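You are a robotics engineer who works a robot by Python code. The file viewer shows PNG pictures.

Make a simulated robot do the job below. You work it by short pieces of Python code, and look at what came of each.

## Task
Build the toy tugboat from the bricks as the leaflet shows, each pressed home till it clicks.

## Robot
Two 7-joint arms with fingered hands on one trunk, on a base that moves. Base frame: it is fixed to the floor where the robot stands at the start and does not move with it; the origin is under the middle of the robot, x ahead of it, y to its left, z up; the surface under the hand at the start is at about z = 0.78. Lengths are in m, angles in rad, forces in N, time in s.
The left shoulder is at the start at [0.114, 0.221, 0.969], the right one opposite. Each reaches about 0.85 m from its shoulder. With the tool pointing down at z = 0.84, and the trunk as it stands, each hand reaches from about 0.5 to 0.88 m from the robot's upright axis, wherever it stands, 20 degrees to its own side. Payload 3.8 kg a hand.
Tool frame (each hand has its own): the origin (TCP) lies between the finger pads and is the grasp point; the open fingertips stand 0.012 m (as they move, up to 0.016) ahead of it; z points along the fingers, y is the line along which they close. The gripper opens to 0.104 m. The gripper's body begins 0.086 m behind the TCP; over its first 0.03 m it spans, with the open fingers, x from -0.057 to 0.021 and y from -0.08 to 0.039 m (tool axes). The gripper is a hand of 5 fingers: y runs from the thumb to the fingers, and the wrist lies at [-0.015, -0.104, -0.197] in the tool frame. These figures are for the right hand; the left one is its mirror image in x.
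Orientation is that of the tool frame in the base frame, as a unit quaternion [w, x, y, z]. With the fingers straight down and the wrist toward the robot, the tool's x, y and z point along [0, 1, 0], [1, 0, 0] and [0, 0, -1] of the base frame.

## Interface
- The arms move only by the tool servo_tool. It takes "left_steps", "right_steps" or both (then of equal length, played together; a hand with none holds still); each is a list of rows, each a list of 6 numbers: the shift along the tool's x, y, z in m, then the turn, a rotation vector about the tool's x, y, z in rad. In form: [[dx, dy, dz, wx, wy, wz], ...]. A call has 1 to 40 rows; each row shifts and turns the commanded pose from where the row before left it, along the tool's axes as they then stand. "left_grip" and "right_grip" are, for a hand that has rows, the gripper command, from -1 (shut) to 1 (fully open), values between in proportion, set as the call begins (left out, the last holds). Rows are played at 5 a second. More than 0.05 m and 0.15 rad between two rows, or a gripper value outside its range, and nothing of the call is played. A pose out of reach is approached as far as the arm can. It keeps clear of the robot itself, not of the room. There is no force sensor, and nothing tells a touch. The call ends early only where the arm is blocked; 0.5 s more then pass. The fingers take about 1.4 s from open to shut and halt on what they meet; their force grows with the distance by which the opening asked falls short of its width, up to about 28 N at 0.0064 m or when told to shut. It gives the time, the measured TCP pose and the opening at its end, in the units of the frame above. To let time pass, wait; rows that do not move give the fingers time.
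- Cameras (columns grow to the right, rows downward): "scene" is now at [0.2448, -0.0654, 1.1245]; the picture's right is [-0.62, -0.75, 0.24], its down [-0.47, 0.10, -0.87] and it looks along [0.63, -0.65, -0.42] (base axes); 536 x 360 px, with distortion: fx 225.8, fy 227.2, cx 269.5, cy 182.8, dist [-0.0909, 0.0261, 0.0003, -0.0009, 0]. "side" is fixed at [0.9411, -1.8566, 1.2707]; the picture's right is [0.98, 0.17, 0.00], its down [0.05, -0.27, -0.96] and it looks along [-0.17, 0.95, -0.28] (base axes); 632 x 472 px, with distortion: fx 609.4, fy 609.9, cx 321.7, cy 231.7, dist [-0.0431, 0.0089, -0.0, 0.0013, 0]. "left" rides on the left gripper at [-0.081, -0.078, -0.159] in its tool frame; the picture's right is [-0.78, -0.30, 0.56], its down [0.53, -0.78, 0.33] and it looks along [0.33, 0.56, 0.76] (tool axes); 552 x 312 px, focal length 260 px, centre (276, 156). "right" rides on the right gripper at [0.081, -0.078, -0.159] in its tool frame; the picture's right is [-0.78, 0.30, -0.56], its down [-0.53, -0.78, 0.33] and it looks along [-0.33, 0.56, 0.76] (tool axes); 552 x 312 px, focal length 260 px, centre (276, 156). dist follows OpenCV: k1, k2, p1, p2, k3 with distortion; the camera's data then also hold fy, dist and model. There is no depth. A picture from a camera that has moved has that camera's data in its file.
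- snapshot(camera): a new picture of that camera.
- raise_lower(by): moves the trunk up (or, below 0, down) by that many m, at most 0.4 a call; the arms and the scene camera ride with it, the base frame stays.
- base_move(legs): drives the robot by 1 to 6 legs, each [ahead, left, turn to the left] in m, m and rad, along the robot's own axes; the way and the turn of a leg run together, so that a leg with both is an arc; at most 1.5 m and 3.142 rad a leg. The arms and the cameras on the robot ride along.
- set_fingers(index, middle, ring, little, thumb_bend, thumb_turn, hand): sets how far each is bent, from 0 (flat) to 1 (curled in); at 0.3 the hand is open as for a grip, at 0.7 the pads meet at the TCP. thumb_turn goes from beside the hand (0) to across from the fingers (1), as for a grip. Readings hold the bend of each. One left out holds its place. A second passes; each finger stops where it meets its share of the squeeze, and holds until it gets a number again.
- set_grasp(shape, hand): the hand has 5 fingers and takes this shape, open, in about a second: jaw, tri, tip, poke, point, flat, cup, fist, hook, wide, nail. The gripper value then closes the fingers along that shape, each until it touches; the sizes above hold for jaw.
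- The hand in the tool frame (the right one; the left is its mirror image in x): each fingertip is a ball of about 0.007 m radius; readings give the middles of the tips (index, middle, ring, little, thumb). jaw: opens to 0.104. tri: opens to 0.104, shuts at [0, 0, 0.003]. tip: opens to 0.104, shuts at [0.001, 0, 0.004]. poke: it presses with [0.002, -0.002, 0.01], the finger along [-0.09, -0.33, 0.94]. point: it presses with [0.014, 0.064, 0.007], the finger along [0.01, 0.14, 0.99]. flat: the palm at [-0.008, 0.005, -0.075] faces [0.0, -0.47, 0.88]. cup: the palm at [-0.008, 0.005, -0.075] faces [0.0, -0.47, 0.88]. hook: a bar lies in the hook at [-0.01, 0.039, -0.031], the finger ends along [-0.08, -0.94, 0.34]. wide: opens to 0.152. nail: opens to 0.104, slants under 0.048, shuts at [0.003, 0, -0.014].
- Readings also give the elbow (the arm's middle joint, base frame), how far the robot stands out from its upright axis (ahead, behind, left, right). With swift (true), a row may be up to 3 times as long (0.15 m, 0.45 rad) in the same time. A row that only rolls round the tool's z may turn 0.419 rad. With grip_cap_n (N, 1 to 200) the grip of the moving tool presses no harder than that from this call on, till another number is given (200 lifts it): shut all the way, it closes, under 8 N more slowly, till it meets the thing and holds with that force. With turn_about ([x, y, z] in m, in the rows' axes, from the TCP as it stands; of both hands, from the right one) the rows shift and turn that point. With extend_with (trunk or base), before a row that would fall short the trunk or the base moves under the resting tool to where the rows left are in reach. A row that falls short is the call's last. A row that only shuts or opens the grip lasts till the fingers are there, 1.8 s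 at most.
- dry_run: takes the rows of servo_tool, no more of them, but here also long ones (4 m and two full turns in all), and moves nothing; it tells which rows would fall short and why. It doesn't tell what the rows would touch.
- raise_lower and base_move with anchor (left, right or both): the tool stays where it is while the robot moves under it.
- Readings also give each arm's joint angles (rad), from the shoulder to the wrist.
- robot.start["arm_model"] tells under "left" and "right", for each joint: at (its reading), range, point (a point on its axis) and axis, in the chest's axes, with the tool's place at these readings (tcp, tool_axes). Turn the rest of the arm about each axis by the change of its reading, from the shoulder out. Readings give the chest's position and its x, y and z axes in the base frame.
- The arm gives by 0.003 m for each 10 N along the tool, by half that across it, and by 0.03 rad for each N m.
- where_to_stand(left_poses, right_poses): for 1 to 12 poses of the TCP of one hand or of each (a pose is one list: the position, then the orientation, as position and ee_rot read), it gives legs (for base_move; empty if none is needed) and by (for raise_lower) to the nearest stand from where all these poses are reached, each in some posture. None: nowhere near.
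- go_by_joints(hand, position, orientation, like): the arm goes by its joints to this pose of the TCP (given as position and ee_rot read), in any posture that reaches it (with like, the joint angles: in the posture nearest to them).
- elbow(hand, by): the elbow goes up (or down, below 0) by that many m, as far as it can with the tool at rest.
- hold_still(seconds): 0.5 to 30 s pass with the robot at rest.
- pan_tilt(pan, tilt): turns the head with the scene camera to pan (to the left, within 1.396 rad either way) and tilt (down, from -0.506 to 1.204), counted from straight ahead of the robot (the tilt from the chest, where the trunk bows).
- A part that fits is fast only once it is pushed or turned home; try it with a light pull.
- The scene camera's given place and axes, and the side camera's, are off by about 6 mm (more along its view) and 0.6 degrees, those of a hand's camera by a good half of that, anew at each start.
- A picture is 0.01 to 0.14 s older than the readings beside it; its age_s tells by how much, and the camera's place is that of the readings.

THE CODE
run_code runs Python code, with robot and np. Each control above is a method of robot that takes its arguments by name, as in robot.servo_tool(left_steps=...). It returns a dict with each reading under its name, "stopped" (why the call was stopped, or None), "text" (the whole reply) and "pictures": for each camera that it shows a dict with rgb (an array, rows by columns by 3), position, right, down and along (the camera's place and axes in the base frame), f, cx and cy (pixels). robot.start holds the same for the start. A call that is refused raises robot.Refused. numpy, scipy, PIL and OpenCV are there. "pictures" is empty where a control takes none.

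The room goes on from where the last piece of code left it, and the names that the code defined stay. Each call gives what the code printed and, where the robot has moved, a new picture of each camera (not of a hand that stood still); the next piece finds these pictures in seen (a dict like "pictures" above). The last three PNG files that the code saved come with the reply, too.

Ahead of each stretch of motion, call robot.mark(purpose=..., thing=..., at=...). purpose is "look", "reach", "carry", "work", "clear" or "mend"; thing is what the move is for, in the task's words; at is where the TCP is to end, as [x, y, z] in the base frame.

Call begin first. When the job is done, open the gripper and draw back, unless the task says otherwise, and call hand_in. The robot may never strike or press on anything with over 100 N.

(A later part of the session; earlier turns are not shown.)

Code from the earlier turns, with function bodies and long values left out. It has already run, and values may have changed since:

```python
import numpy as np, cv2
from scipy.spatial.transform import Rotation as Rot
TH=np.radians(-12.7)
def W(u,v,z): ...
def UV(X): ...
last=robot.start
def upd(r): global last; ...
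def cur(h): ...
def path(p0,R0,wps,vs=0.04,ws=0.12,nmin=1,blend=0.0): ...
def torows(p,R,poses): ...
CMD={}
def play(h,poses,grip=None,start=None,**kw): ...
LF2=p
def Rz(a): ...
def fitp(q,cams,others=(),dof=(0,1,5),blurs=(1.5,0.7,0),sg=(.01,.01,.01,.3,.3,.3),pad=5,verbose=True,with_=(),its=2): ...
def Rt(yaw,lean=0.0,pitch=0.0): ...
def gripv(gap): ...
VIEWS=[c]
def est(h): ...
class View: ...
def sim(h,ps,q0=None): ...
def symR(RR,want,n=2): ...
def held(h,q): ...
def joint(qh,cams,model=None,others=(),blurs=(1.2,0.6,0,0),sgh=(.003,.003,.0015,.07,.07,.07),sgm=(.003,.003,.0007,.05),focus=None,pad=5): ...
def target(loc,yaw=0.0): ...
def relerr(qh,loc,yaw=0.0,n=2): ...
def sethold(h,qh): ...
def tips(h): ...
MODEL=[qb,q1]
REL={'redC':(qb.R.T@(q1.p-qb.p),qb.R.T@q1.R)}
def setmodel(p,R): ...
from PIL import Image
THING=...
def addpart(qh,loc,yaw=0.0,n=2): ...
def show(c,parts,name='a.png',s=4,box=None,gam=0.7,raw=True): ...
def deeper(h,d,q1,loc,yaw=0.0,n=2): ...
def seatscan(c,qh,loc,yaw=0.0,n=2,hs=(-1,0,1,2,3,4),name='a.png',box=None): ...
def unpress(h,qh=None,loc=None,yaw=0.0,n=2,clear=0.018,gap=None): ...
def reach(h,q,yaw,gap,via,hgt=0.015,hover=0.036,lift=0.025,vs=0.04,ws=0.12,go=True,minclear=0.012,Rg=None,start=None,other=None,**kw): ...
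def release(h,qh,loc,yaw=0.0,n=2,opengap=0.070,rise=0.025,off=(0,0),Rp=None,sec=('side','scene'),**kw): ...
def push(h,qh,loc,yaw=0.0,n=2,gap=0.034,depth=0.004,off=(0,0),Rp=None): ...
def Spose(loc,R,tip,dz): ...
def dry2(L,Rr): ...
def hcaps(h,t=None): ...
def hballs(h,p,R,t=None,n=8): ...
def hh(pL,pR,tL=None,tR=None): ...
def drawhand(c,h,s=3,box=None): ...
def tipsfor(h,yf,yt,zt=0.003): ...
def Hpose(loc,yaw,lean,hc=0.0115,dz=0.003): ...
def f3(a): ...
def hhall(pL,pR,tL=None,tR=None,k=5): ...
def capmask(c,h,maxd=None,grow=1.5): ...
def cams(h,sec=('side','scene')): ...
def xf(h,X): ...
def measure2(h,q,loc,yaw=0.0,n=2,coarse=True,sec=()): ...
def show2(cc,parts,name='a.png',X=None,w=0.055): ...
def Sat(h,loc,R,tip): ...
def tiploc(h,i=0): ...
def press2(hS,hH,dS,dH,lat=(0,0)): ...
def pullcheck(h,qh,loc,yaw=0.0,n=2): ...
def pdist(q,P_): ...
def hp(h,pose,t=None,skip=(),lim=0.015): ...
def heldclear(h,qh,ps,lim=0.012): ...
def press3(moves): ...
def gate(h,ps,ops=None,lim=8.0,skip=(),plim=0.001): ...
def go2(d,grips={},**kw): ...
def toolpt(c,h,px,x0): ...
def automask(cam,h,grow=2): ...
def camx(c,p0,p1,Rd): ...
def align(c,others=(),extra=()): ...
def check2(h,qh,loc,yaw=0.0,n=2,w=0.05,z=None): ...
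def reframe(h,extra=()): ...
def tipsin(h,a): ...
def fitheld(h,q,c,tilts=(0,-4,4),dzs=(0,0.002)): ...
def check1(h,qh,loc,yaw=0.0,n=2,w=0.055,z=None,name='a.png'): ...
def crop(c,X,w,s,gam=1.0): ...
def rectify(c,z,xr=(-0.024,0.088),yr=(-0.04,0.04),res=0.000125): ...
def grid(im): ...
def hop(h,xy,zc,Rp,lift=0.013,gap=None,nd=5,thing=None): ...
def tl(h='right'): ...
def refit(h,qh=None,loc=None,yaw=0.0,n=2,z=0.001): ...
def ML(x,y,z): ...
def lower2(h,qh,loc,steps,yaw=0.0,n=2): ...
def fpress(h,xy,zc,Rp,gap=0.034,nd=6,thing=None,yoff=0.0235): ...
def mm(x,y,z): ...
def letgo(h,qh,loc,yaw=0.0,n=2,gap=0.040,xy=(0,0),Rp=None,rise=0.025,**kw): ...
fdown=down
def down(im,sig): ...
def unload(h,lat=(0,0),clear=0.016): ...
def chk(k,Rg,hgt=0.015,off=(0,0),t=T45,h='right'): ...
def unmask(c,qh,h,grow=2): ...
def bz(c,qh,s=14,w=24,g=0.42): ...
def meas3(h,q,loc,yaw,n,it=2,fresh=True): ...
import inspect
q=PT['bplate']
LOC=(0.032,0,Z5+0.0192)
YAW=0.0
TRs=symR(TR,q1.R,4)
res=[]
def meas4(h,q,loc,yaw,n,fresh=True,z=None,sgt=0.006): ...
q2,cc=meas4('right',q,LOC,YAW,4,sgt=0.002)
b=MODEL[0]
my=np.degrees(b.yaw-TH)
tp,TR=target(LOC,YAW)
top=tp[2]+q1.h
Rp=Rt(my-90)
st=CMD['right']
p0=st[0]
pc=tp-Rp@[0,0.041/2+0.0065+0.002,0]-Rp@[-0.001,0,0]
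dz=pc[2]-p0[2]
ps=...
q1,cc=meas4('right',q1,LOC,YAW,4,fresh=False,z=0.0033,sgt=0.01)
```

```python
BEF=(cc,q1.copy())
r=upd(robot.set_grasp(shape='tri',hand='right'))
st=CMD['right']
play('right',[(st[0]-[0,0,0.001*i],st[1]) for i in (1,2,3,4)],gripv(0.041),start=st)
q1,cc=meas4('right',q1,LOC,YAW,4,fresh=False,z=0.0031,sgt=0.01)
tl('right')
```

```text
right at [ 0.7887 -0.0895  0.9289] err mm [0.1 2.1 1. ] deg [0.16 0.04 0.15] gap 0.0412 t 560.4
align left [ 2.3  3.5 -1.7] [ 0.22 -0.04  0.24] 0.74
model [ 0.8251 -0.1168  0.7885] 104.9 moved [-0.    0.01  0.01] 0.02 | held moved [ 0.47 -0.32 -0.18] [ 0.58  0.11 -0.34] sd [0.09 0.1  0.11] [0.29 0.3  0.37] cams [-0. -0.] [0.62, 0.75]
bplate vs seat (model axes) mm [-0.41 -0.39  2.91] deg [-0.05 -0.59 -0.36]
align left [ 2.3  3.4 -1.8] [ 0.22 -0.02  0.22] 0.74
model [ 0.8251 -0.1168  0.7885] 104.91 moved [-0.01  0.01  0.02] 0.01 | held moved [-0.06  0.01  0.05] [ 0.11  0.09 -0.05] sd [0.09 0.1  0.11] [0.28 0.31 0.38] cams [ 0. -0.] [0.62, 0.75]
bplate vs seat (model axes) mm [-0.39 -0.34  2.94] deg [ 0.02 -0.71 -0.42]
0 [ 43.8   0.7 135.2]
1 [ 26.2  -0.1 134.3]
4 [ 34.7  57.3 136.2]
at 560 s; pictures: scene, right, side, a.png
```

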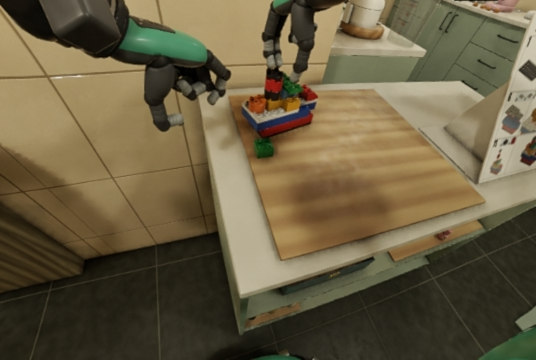

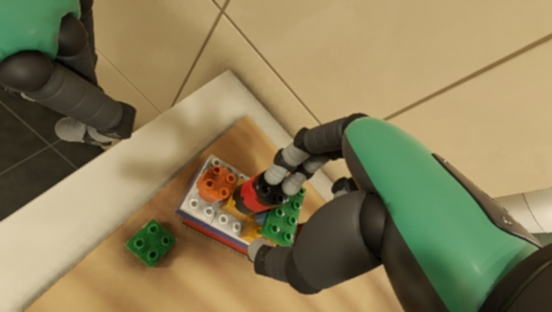

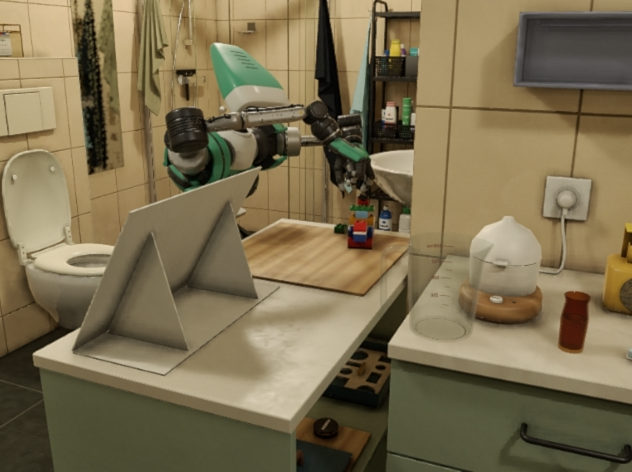

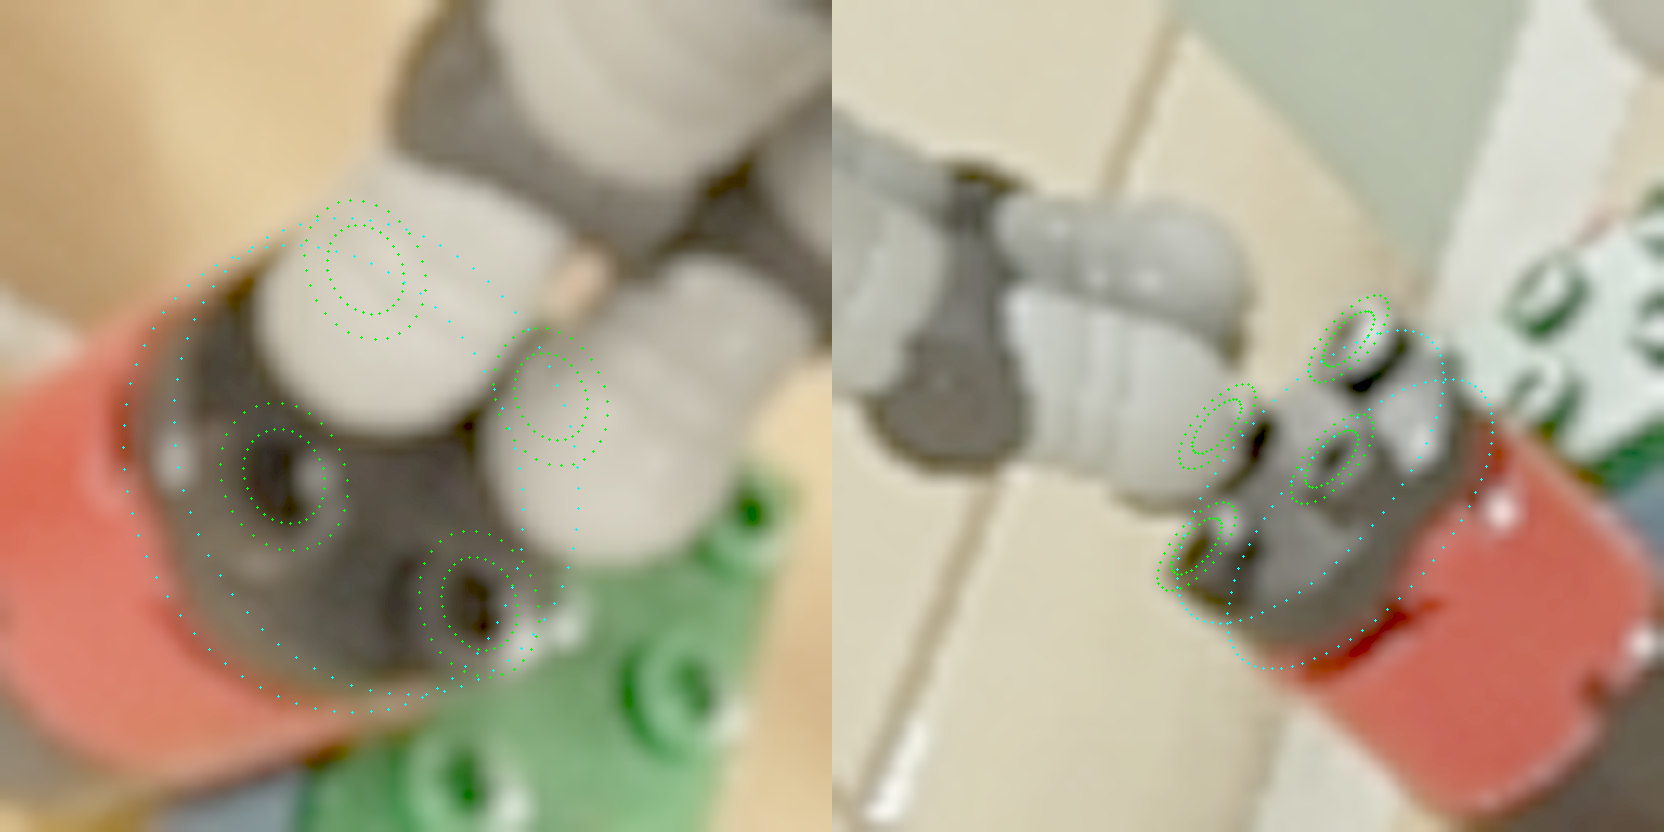

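```python
fdown('right',q1,LOC,16,xy=(0,0),ballh=8.5,k=0.12)
q1,cc=meas4('right',q1,LOC,YAW,4,fresh=False,z=0.001,sgt=0.006)
q1,cc=meas4('right',q1,LOC,YAW,4,fresh=False,z=0.0,sgt=0.006)
tl('right')
```

```text
[[-2.1, -0.2, -3.6], [-3.0, -0.3, -8.1], [-3.0, -0.8, -12.8], [-3.0, -1.3, -17.6], [-3.0, -1.7, -22.3], [-3.0, -2.2, -27.1]]
right [ 0.7916 -0.092   0.9134] lag [ 1.8 -0.5 12.6] deg [ 0.32 -1.6   0.15] [[9.2, 24.7, 3.3], [-9.0, 26.0, 2.8], [-0.1, -29.3, 2.9]]
t 562.3
0 [ 41.9   1.3 122.3]
1 [ 23.7  -0.1 122.9]
4 [ 32.3  55.2 121.2]
align left [ 2.9  2.4 -2.5] [ 0.28 -0.01  0.06] 0.73
model [ 0.8244 -0.1172  0.7886] 104.96 moved [-0.02  0.   -0.03] -0.01 | held moved [ 1.19 -0.54 -1.38] [ 0.11  0.28 -1.67] sd [0.12 0.13 0.15] [0.29 0.28 0.4 ] cams [-0.1  0.1] [0.53, 0.73]
bplate vs seat (model axes) mm [-0.82 -1.01 -0.35] deg [ 0.25 -0.18 -1.66]
align left [ 2.9  2.3 -2.5] [ 0.26 -0.01  0.06] 0.73
model [ 0.8244 -0.1172  0.7887] 104.95 moved [-0.01  0.    0.01] -0.0 | held moved [ 0.02 -0.01 -0.03] [0.04 0.17 0.  ] sd [0.12 0.13 0.16] [0.29 0.28 0.4 ] cams [-0.  0.] [0.53, 0.73]
bplate vs seat (model axes) mm [-0.84 -1.02 -0.39] deg [ 0.4  -0.25 -1.66]
align left [ 3.1  2.  -2.9] [0.19 0.04 0.05] 0.69
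model [ 0.8244 -0.1172  0.7888] 104.93 moved [ 0.01  0.01 -0.13] -0.0 | held moved [ 1.05 -0.41 -0.28] [ 0.06  0.36 -1.66] sd [0.11 0.12 0.15] [0.28 0.28 0.44] cams [-0.3  0.2] [0.63, 0.68]
bplate vs seat (model axes) mm [-0.66 -0.88 -0.15] deg [ 0.34 -0.15 -1.66]
align left [ 2.9  2.3 -2.6] [0.26 0.02 0.08] 0.68
model [ 0.8244 -0.1172  0.7887] 104.94 moved [ 0.03 -0.02 -0.07] 0.01 | held moved [ 0.17 -0.09 -0.27] [0.1  0.31 0.11] sd [0.12 0.12 0.15] [0.29 0.28 0.45] cams [-0.1  0.1] [0.63, 0.68]
bplate vs seat (model axes) mm [-0.75 -0.99 -0.35] deg [ 0.61 -0.33 -1.56]
0 [ 42.1   0.5 122.1]
1 [ 23.9  -0.9 122.7]
4 [ 32.5  54.4 121. ]
at 562 s; pictures: scene, right, side, a.png
```

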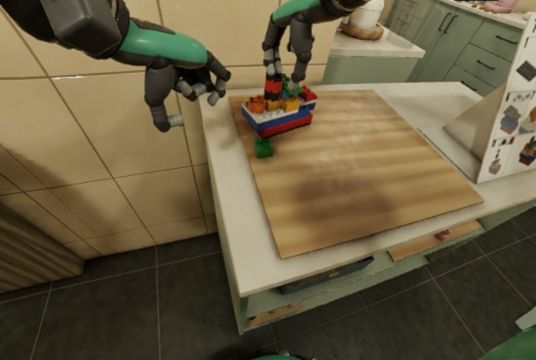

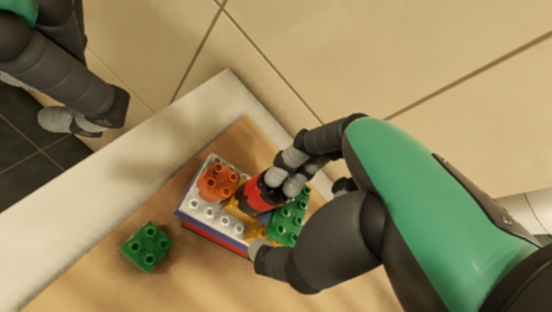

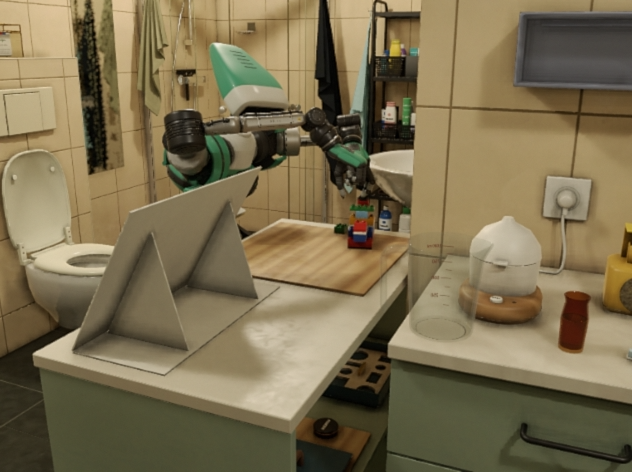

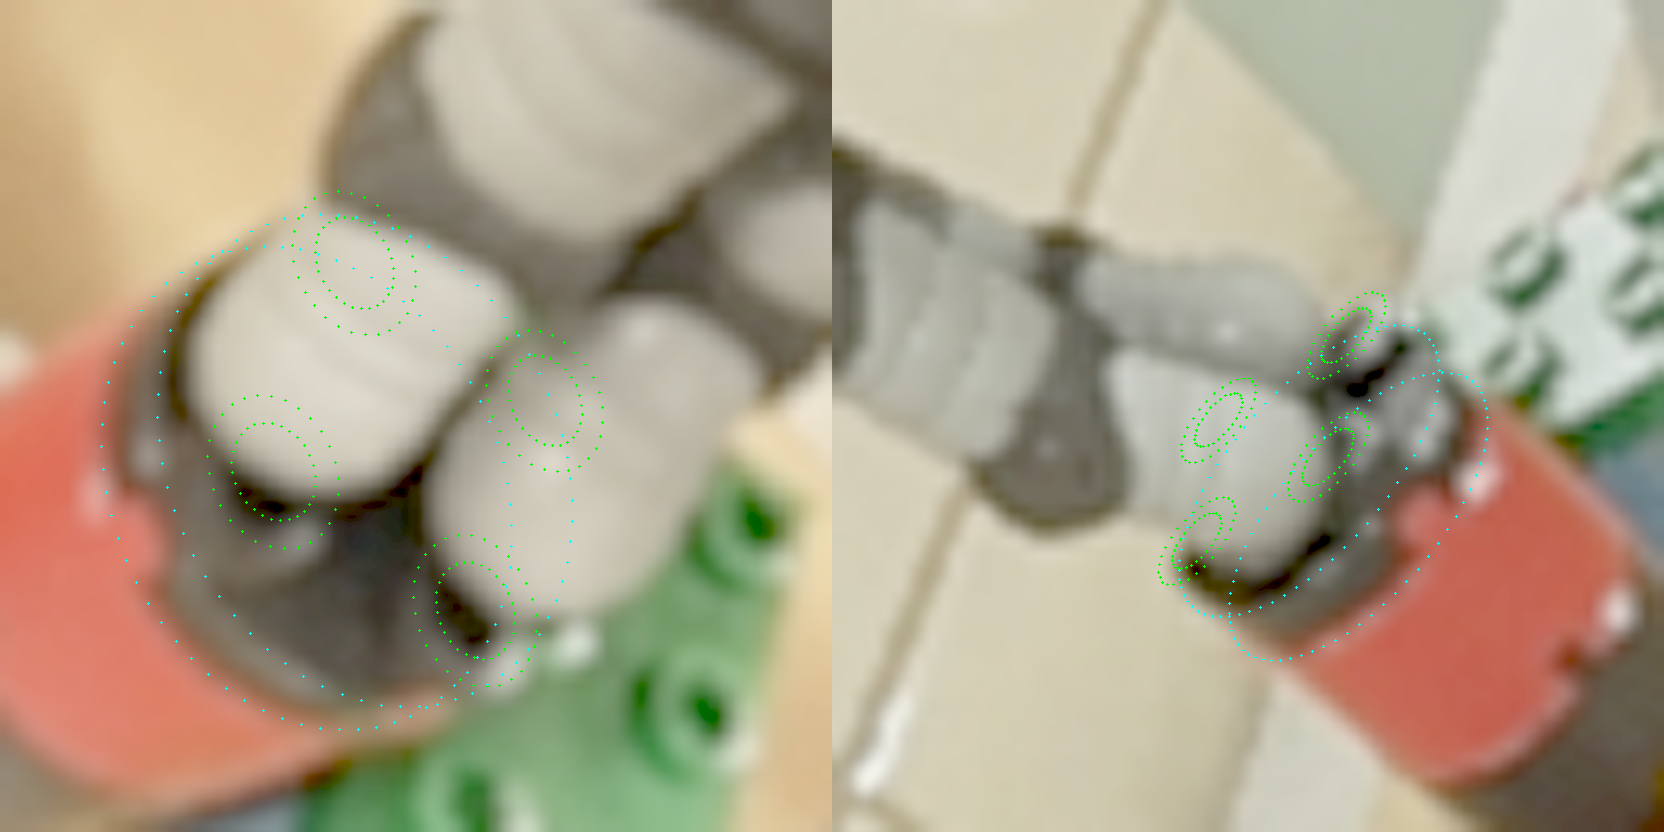

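```python
unload('right',(0,2.0),clear=0.024)
c=refit('right',q1,LOC,YAW,4,z=0)
q1,cc=meas4('right',q1,LOC,YAW,4,fresh=False,z=0.001,sgt=0.01)
```

```text
right at [ 0.7895 -0.0926  0.9398] err mm [-0.1  1.8  2.4] deg [ 0.    0.   -0.01] gap 0.043 t 564.0
base uv [ 0.8267 -0.1157  0.7885] yaw 103.28 | moved mm [2.32 1.46 0.  ] deg [ 0.    0.   -1.67] | sd [0.03 0.02 0.04] cost [0.65]
align left [ 4.   2.1 -3.1] [ 0.2  -0.06  0.31] 0.63
model [ 0.8264 -0.1155  0.7891] 103.35 moved [-0.08  0.09  0.19] 0.03 | held moved [ 0.96 -0.72 -1.46] [0.68 1.23 1.22] sd [0.1  0.11 0.1 ] [0.22 0.24 0.36] cams [ 0.2 -0.2] [0.57, 0.62]
bplate vs seat (model axes) mm [-0.97 -0.78 -0.65] deg [ 1.04 -0.95  1.19]
align left [ 3.9  2.1 -3.3] [ 0.22 -0.02  0.3 ] 0.62
model [ 0.8264 -0.1155  0.7892] 103.35 moved [-0.03  0.01  0.06] -0.0 | held moved [ 0.13 -0.26 -0.1 ] [-0.17  0.14  0.14] sd [0.1  0.11 0.1 ] [0.24 0.26 0.33] cams [ 0. -0.] [0.58, 0.62]
bplate vs seat (model axes) mm [-1.27 -0.86 -0.81] deg [ 1.21 -0.81  1.32]
at 564 s; pictures: scene, right, side, a.png
```

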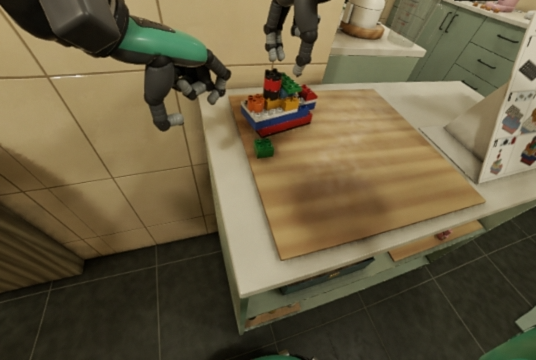

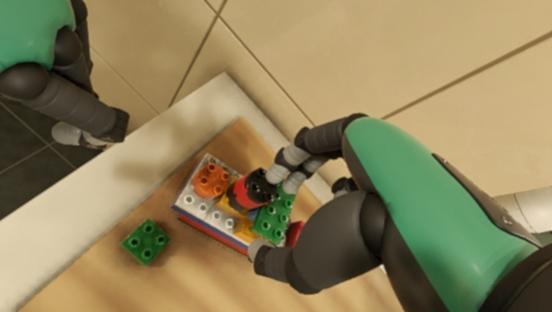

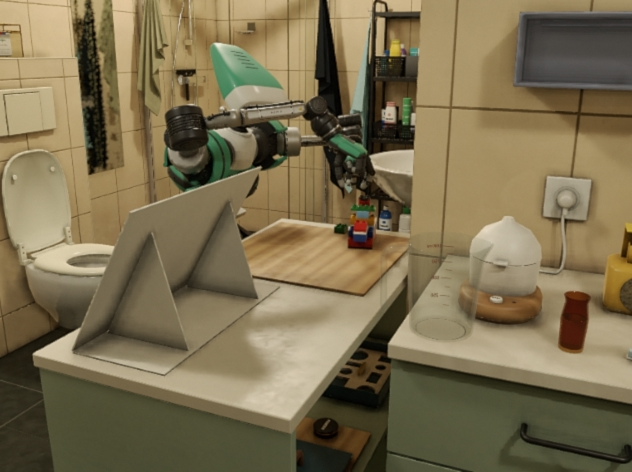

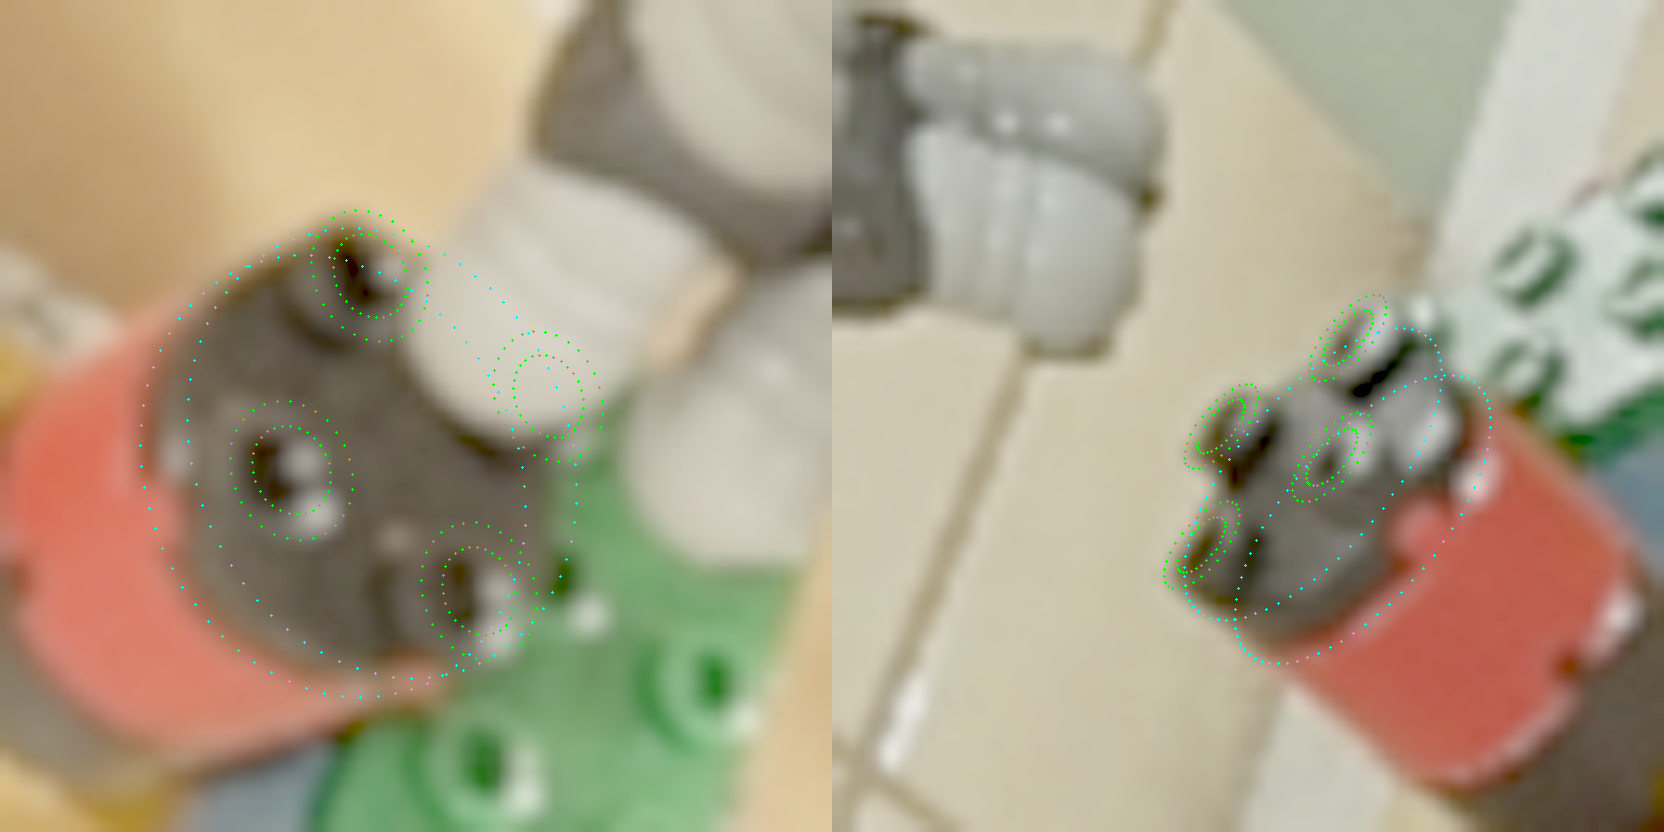

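```python
addpart(q1,LOC,YAW,4); setmodel(np.r_[MODEL[0].p[:2],0.7885],Rz(MODEL[0].yaw))
import os,glob
print(os.getcwd(),[(f,os.path.getsize(f)) for f in glob.glob('*')][:60])
ims=[]
for k,v in list(globals().items()):
    if isinstance(v,np.ndarray) and v.ndim==3 and v.size>1e5: ims.append((k,v.shape))
    elif isinstance(v,dict) and 'rgb' in v: ims.append((k,'cam',v.get('h'),v.get('clock')))
    elif isinstance(v,(list,tuple)) and len(v) and isinstance(v[0],dict) and 'rgb' in v[0]: ims.append((k,'cams',len(v),v[0].get('h'),v[0].get('clock')))
print(ims)
for m in MODEL[1:]:
    p,R=REL[m.name];print(m.name,m.nx,m.ny,m.kind,np.round(p*1e3,1),round(float(np.degrees(np.arctan2(R[1,0],R[0,0])))))
```

```text
/workdir/runs/start0 [('now.json', 108), ('a.png', 771451), ('c.png', 710192), ('printed.txt', 0), ('pics', 135168), ('b.png', 598293)]
[('Sd', 'cam', None, None), ('c', 'cam', 'right', 564.0), ('pl', 'cam', None, None), ('LF2', 'cam', None, None), ('cl', 'cam', 'left', 357.7), ('cc', 'cams', 2, 'right', 564.0), ('S2', 'cam', 'scene', None), ('pp', 'cam', None, None), ('cl_', 'cam', 'left', 56.5), ('VIEWS', 'cams', 644, 'left', None), ('S3', 'cam', 'scene', None), ('im', (900, 900, 3)), ('ce', 'cam', 'left', 13.7), ('cr', 'cam', 'right', 165.4), ('S4', 'cam', 'scene', 20.1), ('SD', 'cam', 'side', 55.2), ('c1', 'cam', 'right', 26.3), ('S5', 'cam', 'scene', 27.2), ('c0', 'cam', 'right', 547.8), ('cL', 'cam', 'left', 369.8), ('SC', 'cam', 'scene', 55.2), ('vv', 'cams', 5, 'side', 192.0), ('im1', (640, 1680, 3)), ('im2', (680, 960, 3)), ('ss', 'cams', 3, 'scene', 65.2), ('cS', 'cam', 'scene', 182.4), ('cP', 'cam', 'right', 118.4), ('c_', 'cam', 'left', 427.1), ('pic', 'cam', None, None), ('cR', 'cam', 'right', 369.8), ('iR', (640, 768, 3)), ('iL', (640, 768, 3))]
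redC 4 2 box [-0.  16.   6.4] 0
redA 4 2 box [  0.  -16.    6.4] 180
redD 4 2 box [-48.    0.    6.4] -90
redB 4 2 box [48.   0.   6.4] -90
blueC 4 2 box [16.  16.  25.6] 0
blueA 4 2 box [ 16.  -16.   25.6] 0
blueD 4 2 box [-32.    0.   25.6] -90
blue2 2 2 box [-64.    0.   25.6] 0
blueB 4 2 box [64.  -0.  25.6] -90
whiteA 4 2 box [64.  -0.  44.8] -90
white4 4 4 box [16.  -0.  44.8] -90
whiteB 4 2 box [-48.    0.   44.8] 0
yel2 2 2 box [32.  -0.  51.2] -90
yel4 4 2 box [ 0.   0.  51.2] -90
orange 2 2 round [64.   0.  51.2] -90
slope 2 2 slope [-64.    0.   51.2] 180
bround 2 2 round [32.  -0.  70.4] -90
lblue 2 2 box [ 0.   0.  70.4] 180
gplate 4 2 box [ 0.   0.  89.6] -90
rround 2 2 round [32.   0.  89.6] -90
bplate 2 2 round [ 32.   -0.  108.8] -90
at 564 s; pictures: none, as the robot has not moved
```

```python
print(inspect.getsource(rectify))
for k in ('LF2','pl','pp','cl_','ce','c1','pic'):
    v=globals()[k];print(k,np.asarray(v['rgb']).shape,np.round(UV(np.array(v['position'])),3),np.round(UV(np.array(v['along'])),2))
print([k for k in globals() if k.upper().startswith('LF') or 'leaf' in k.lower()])
v=LF2;a=np.asarray(v.get('raw',v['rgb'])).astype(np.uint8)
Image.fromarray(a).resize((a.shape[1]*3,a.shape[0]*3),Image.LANCZOS).save('a.png')
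```

```text
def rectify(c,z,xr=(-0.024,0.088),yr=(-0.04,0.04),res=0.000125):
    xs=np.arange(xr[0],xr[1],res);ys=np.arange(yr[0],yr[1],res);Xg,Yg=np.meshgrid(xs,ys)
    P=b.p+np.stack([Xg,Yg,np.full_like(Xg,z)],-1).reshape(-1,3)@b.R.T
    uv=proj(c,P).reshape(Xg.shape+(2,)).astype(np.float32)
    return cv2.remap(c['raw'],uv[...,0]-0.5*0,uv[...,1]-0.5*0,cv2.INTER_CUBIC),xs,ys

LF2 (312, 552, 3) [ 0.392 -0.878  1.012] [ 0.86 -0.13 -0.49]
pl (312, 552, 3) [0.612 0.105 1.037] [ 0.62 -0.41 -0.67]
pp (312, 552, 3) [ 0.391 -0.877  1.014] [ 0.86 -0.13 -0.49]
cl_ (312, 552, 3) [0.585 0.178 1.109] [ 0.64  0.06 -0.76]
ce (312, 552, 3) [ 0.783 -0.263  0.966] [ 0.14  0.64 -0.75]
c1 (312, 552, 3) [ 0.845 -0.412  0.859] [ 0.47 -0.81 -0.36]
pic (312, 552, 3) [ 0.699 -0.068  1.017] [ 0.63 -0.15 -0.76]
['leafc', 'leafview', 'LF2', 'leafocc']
at 564 s; pictures: a.png
```

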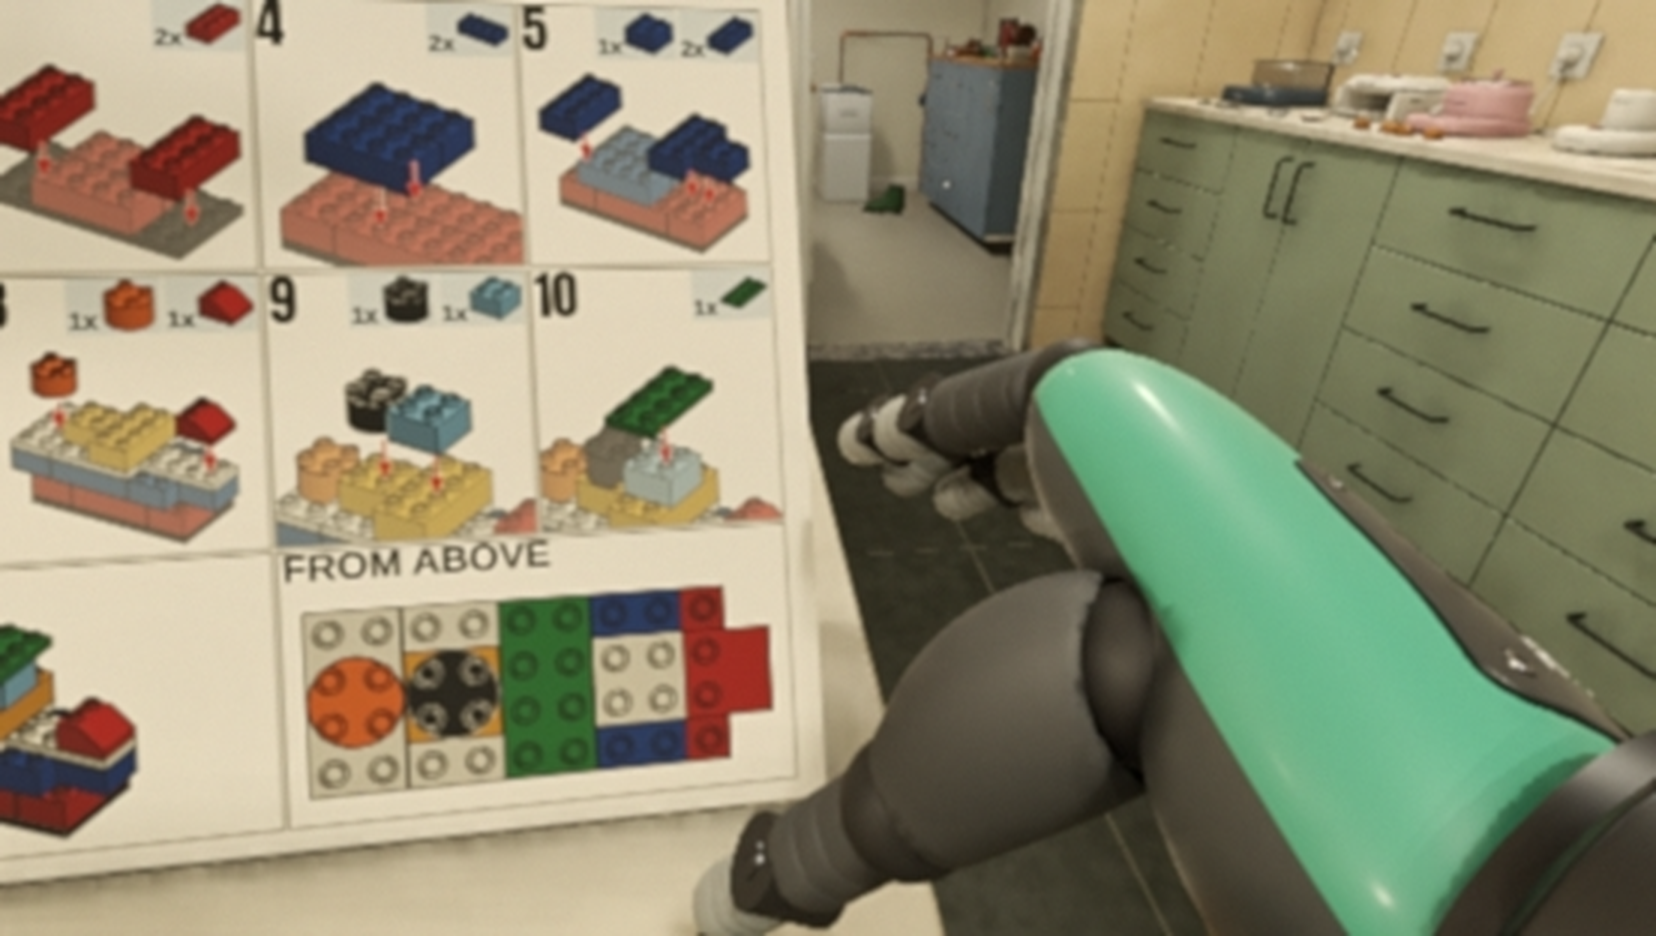

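```python
o=[]
for i,v in enumerate(VIEWS):
    p=UV(np.array(v['position']))
    if p[1]<-0.5 and v.get('h') in('left','right'): o.append((i,v.get('h'),np.round(p,2).tolist(),np.round(UV(np.array(v['along'])),2).tolist()))
print(o[:20])
fs=sorted(glob.glob('pics/*'),key=os.path.getmtime);print(len(fs),fs[:40])
```

```text
[]
3774 ['pics/1353_scene.png', 'pics/1583_right.json', 'pics/1694_scene.json', 'pics/1644_right.json', 'pics/171_side.png', 'pics/424_side.png', 'pics/1658_left.png', 'pics/986_left.png', 'pics/1172_right.json', 'pics/753_left.json', 'pics/784_left.json', 'pics/1580_left.json', 'pics/1375_left.json', 'pics/001_scene.png', 'pics/1495_right.json', 'pics/1395_right.png', 'pics/1088_left.png', 'pics/1658_scene.png', 'pics/909_right.json', 'pics/1493_right.json', 'pics/507_left.png', 'pics/088_left.png', 'pics/1323_scene.json', 'pics/021_right.json', 'pics/183_side.png', 'pics/090_right.png', 'pics/014_left.png', 'pics/938_right.png', 'pics/513_scene.png', 'pics/1263_right.json', 'pics/1571_left.json', 'pics/345_side.png', 'pics/1394_right.png', 'pics/1540_right.png', 'pics/486_scene.json', 'pics/162_left.png', 'pics/1420_side.png', 'pics/1601_scene.json', 'pics/1574_scene.png', 'pics/1034_left.png']
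at 564 s; pictures: none, as the robot has not moved
```

```python
fs=sorted([f for f in glob.glob('pics/*_right.png') if int(os.path.basename(f).split('_')[0])<30],key=lambda f:int(os.path.basename(f).split('_')[0]))
print(fs)
th=[np.asarray(Image.open(f).convert('RGB').resize((368,208))) for f in fs[:20]]
while len(th)%4: th.append(np.zeros_like(th[0]))
Image.fromarray(np.vstack([np.hstack(th[i:i+4]) for i in range(0,len(th),4)])).save('a.png')
```

```text
['pics/000_right.png', 'pics/001_right.png', 'pics/008_right.png', 'pics/010_right.png', 'pics/013_right.png', 'pics/014_right.png', 'pics/016_right.png', 'pics/019_right.png', 'pics/021_right.png', 'pics/024_right.png', 'pics/027_right.png']
at 564 s; pictures: a.png
```

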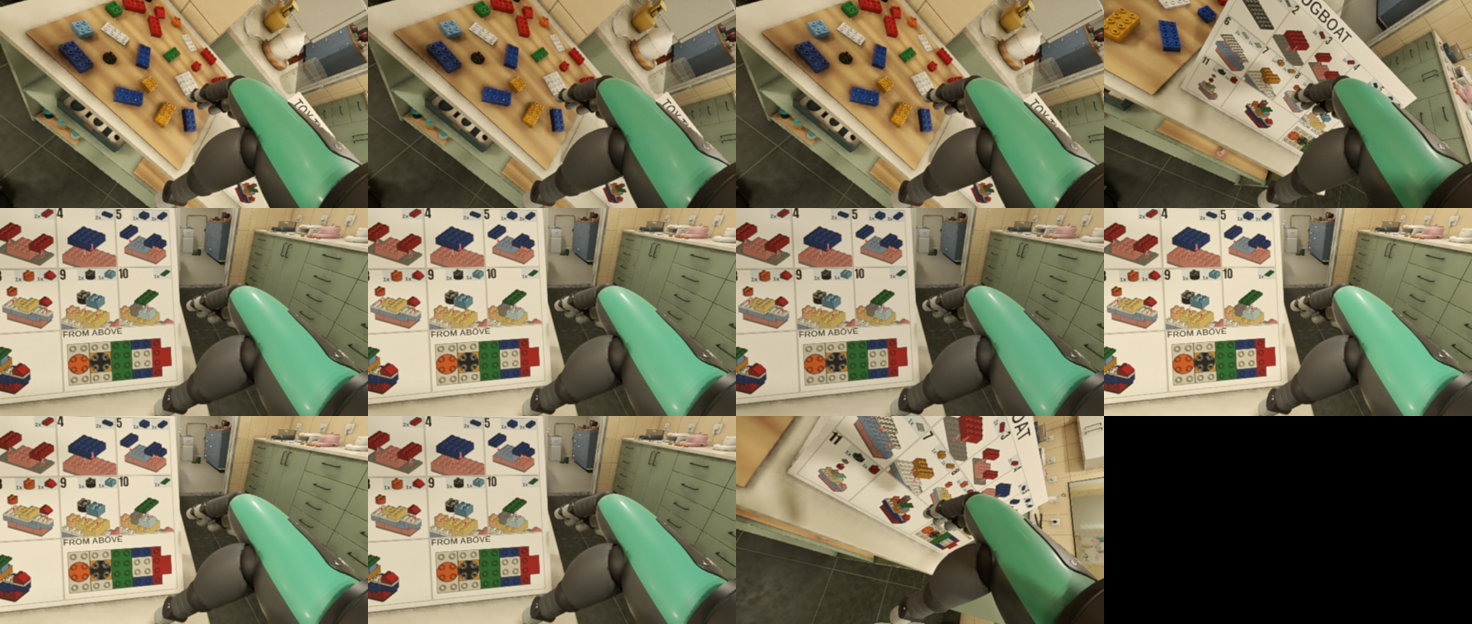

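```python
A=Image.open('pics/027_right.png').convert('RGB').crop((80,0,330,190)).resize((1000,760),Image.LANCZOS).rotate(28,Image.BICUBIC)
B=Image.open('pics/010_right.png').convert('RGB').crop((110,20,360,210)).resize((1000,760),Image.LANCZOS).rotate(28,Image.BICUBIC)
Image.fromarray(np.hstack([np.asarray(A),np.asarray(B)])).save('a.png')
s=robot.snapshot(camera='scene')['pictures']['scene']['rgb']
Image.fromarray(s).crop((225,55,335,150)).resize((990,855),Image.LANCZOS).save('b.png')
```

```text
at 564 s; pictures: a.png, b.png
```

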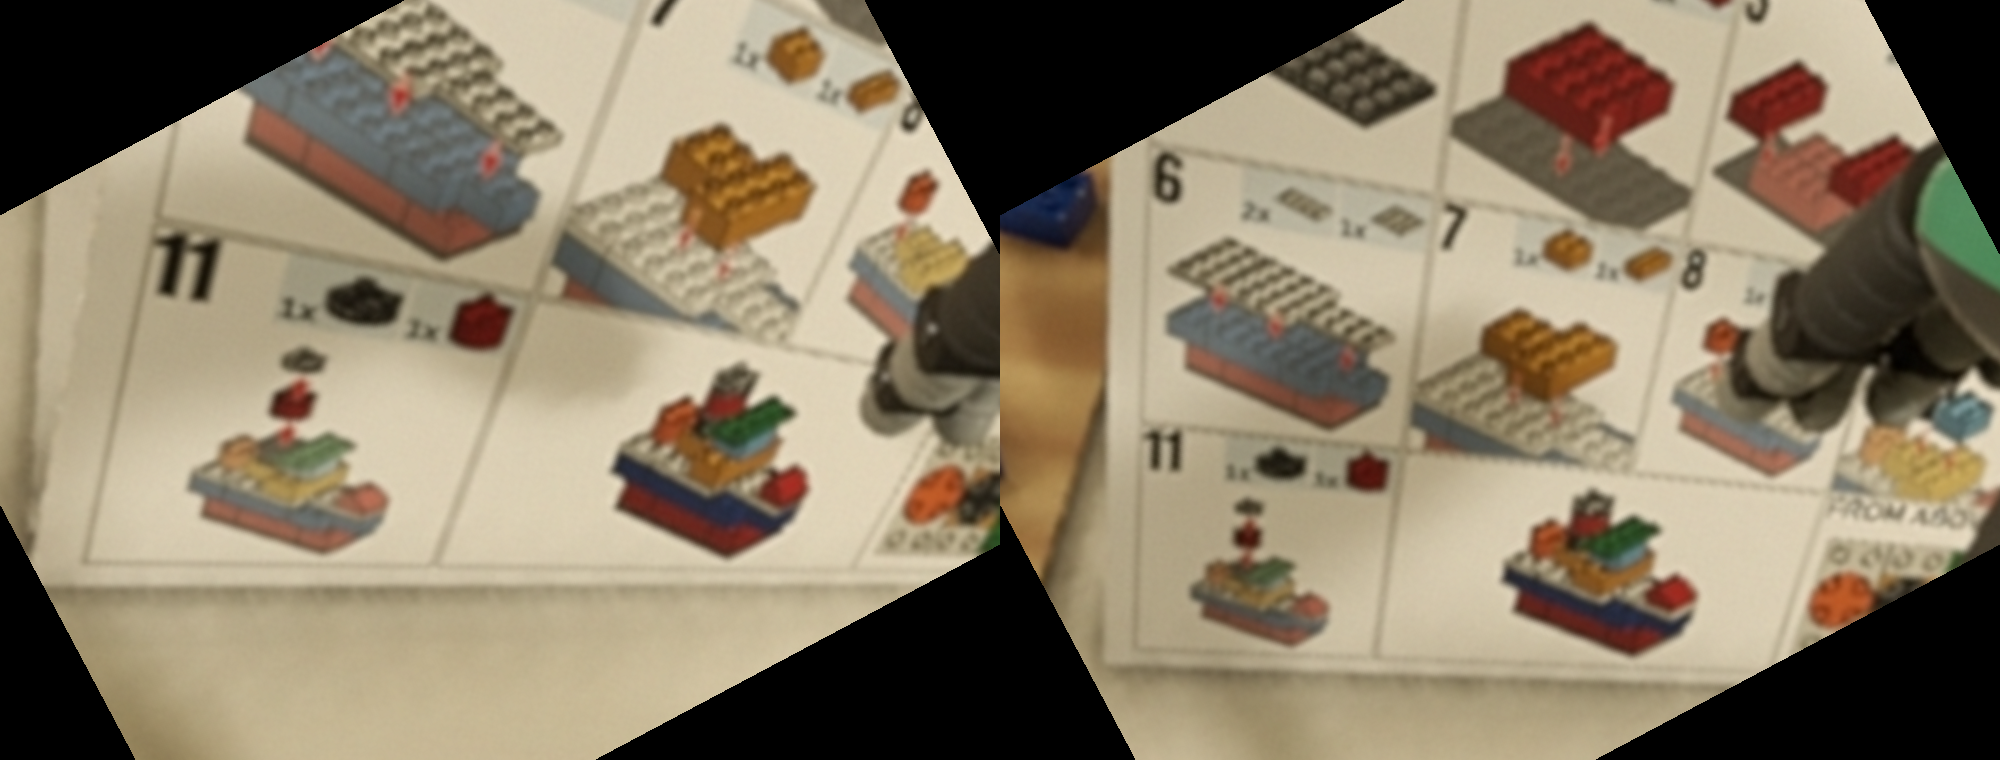

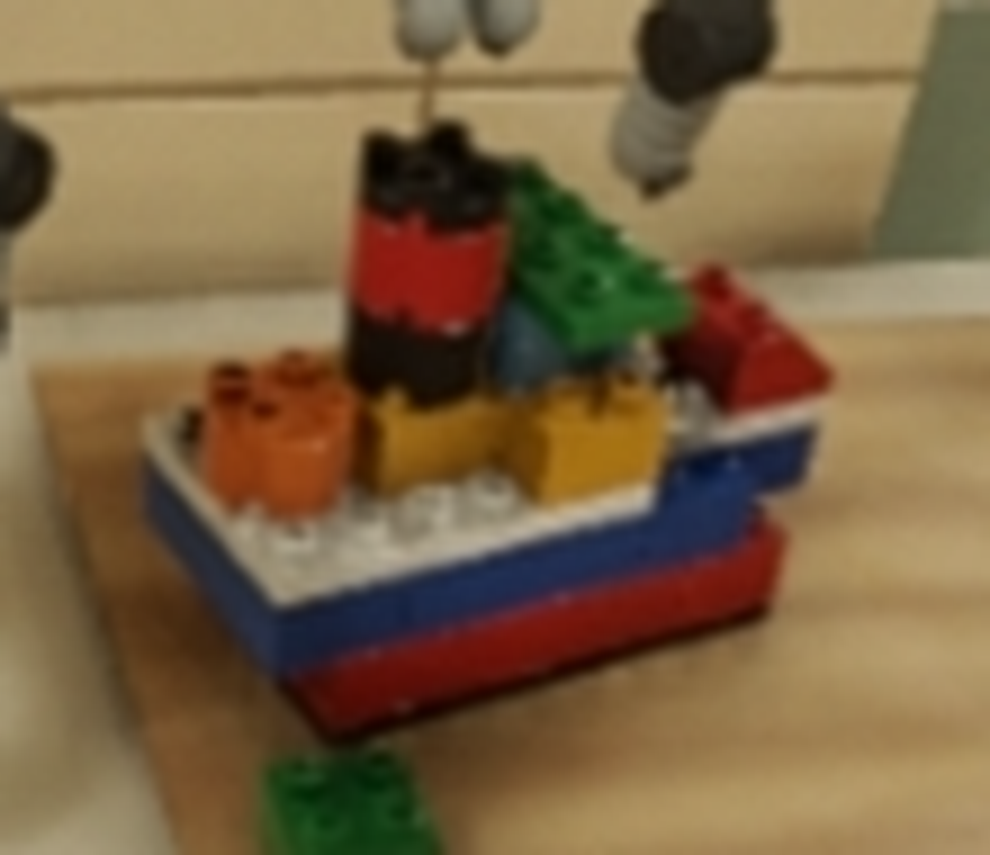

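```python
print('left gap',last['left_finger_gap'],last['left_shape'],UV(est('left')[0]))
st=est('right')
ps=path(*st,[(W(0.765,-0.115,0.955),Rt(14)),(W(0.69,-0.20,0.955),Rt(10))],vs=0.035)
s_,qq=sim('right',ps);print(len(ps),s_[:,0].max(),s_[:,1:3].min(0))
gate('right',ps,plim=0.008)
a={'right_steps':torows(*st,ps),'right_grip':1.0}
if last['left_finger_gap']<0.09: a['left_steps']=[[0.]*6]*len(ps);a['left_grip']=1.0
print(robot.dry_run(right_steps=a['right_steps'])['text'].split('\n')[0])
robot.mark(purpose='clear',thing='tugboat',at=[float(x) for x in ps[-1][0]])
r=upd(robot.servo_tool(**a));CMD['right']=ps[-1]
print(r['stopped'],UV(cur('right')[0]),last['right_finger_gap'],last['left_finger_gap'])
c=refit('right');show(c,MODEL,s=6,box=(200,40,400,200))
```

```text
left gap 0.0419 nail [0.7317 0.0592 0.8897]
6 1.4718592262647019e-05 [0.2258 0.2374]
hands min 103.3 hits []
every row is in reach
None [ 0.6913 -0.1992  0.9521] 0.0981 0.0966
base uv [ 0.8262 -0.1142  0.7885] yaw 103.45 | moved mm [-0.17  1.3   0.  ] deg [0.   0.   0.09] | sd [0.02 0.03 0.03] cost [0.54]
at 566 s; pictures: scene, right, left, side
```

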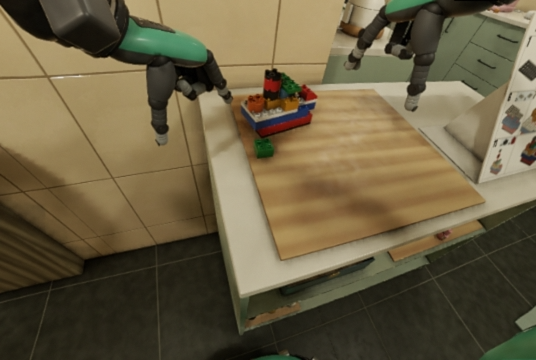

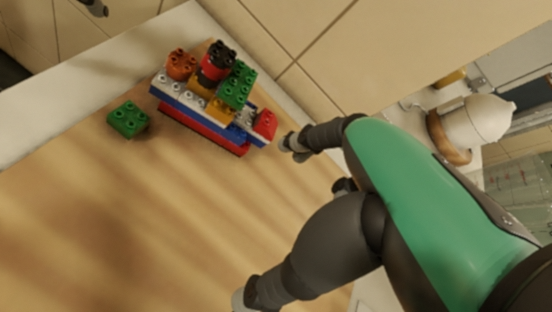

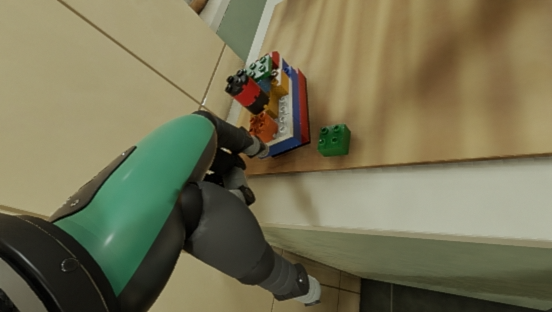

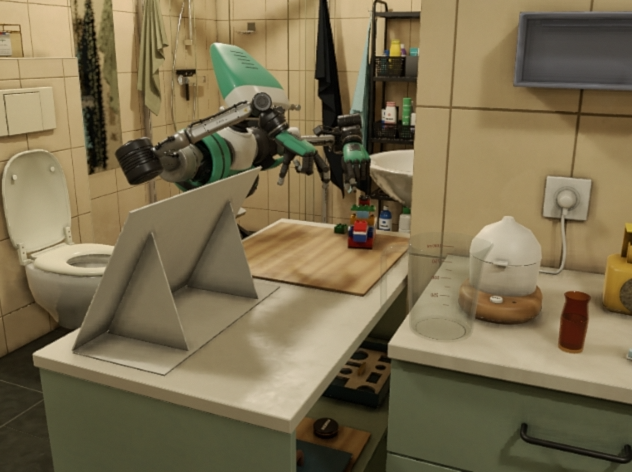

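```python
cc=cams('right',sec=('left',))
cc[1]=align(cc[1])
show(cc[0],MODEL,s=6,box=(140,25,290,170))
import shutil
if os.path.exists('a.png'): shutil.copy('a.png','b.png')
show(cc[1],MODEL,s=7,box=(210,40,330,165))
```

```text
align left [ 4.2  0.7 -2.6] [ 0.27 -0.01  0.19] 0.68
at 569 s; pictures: b.png, a.png
```

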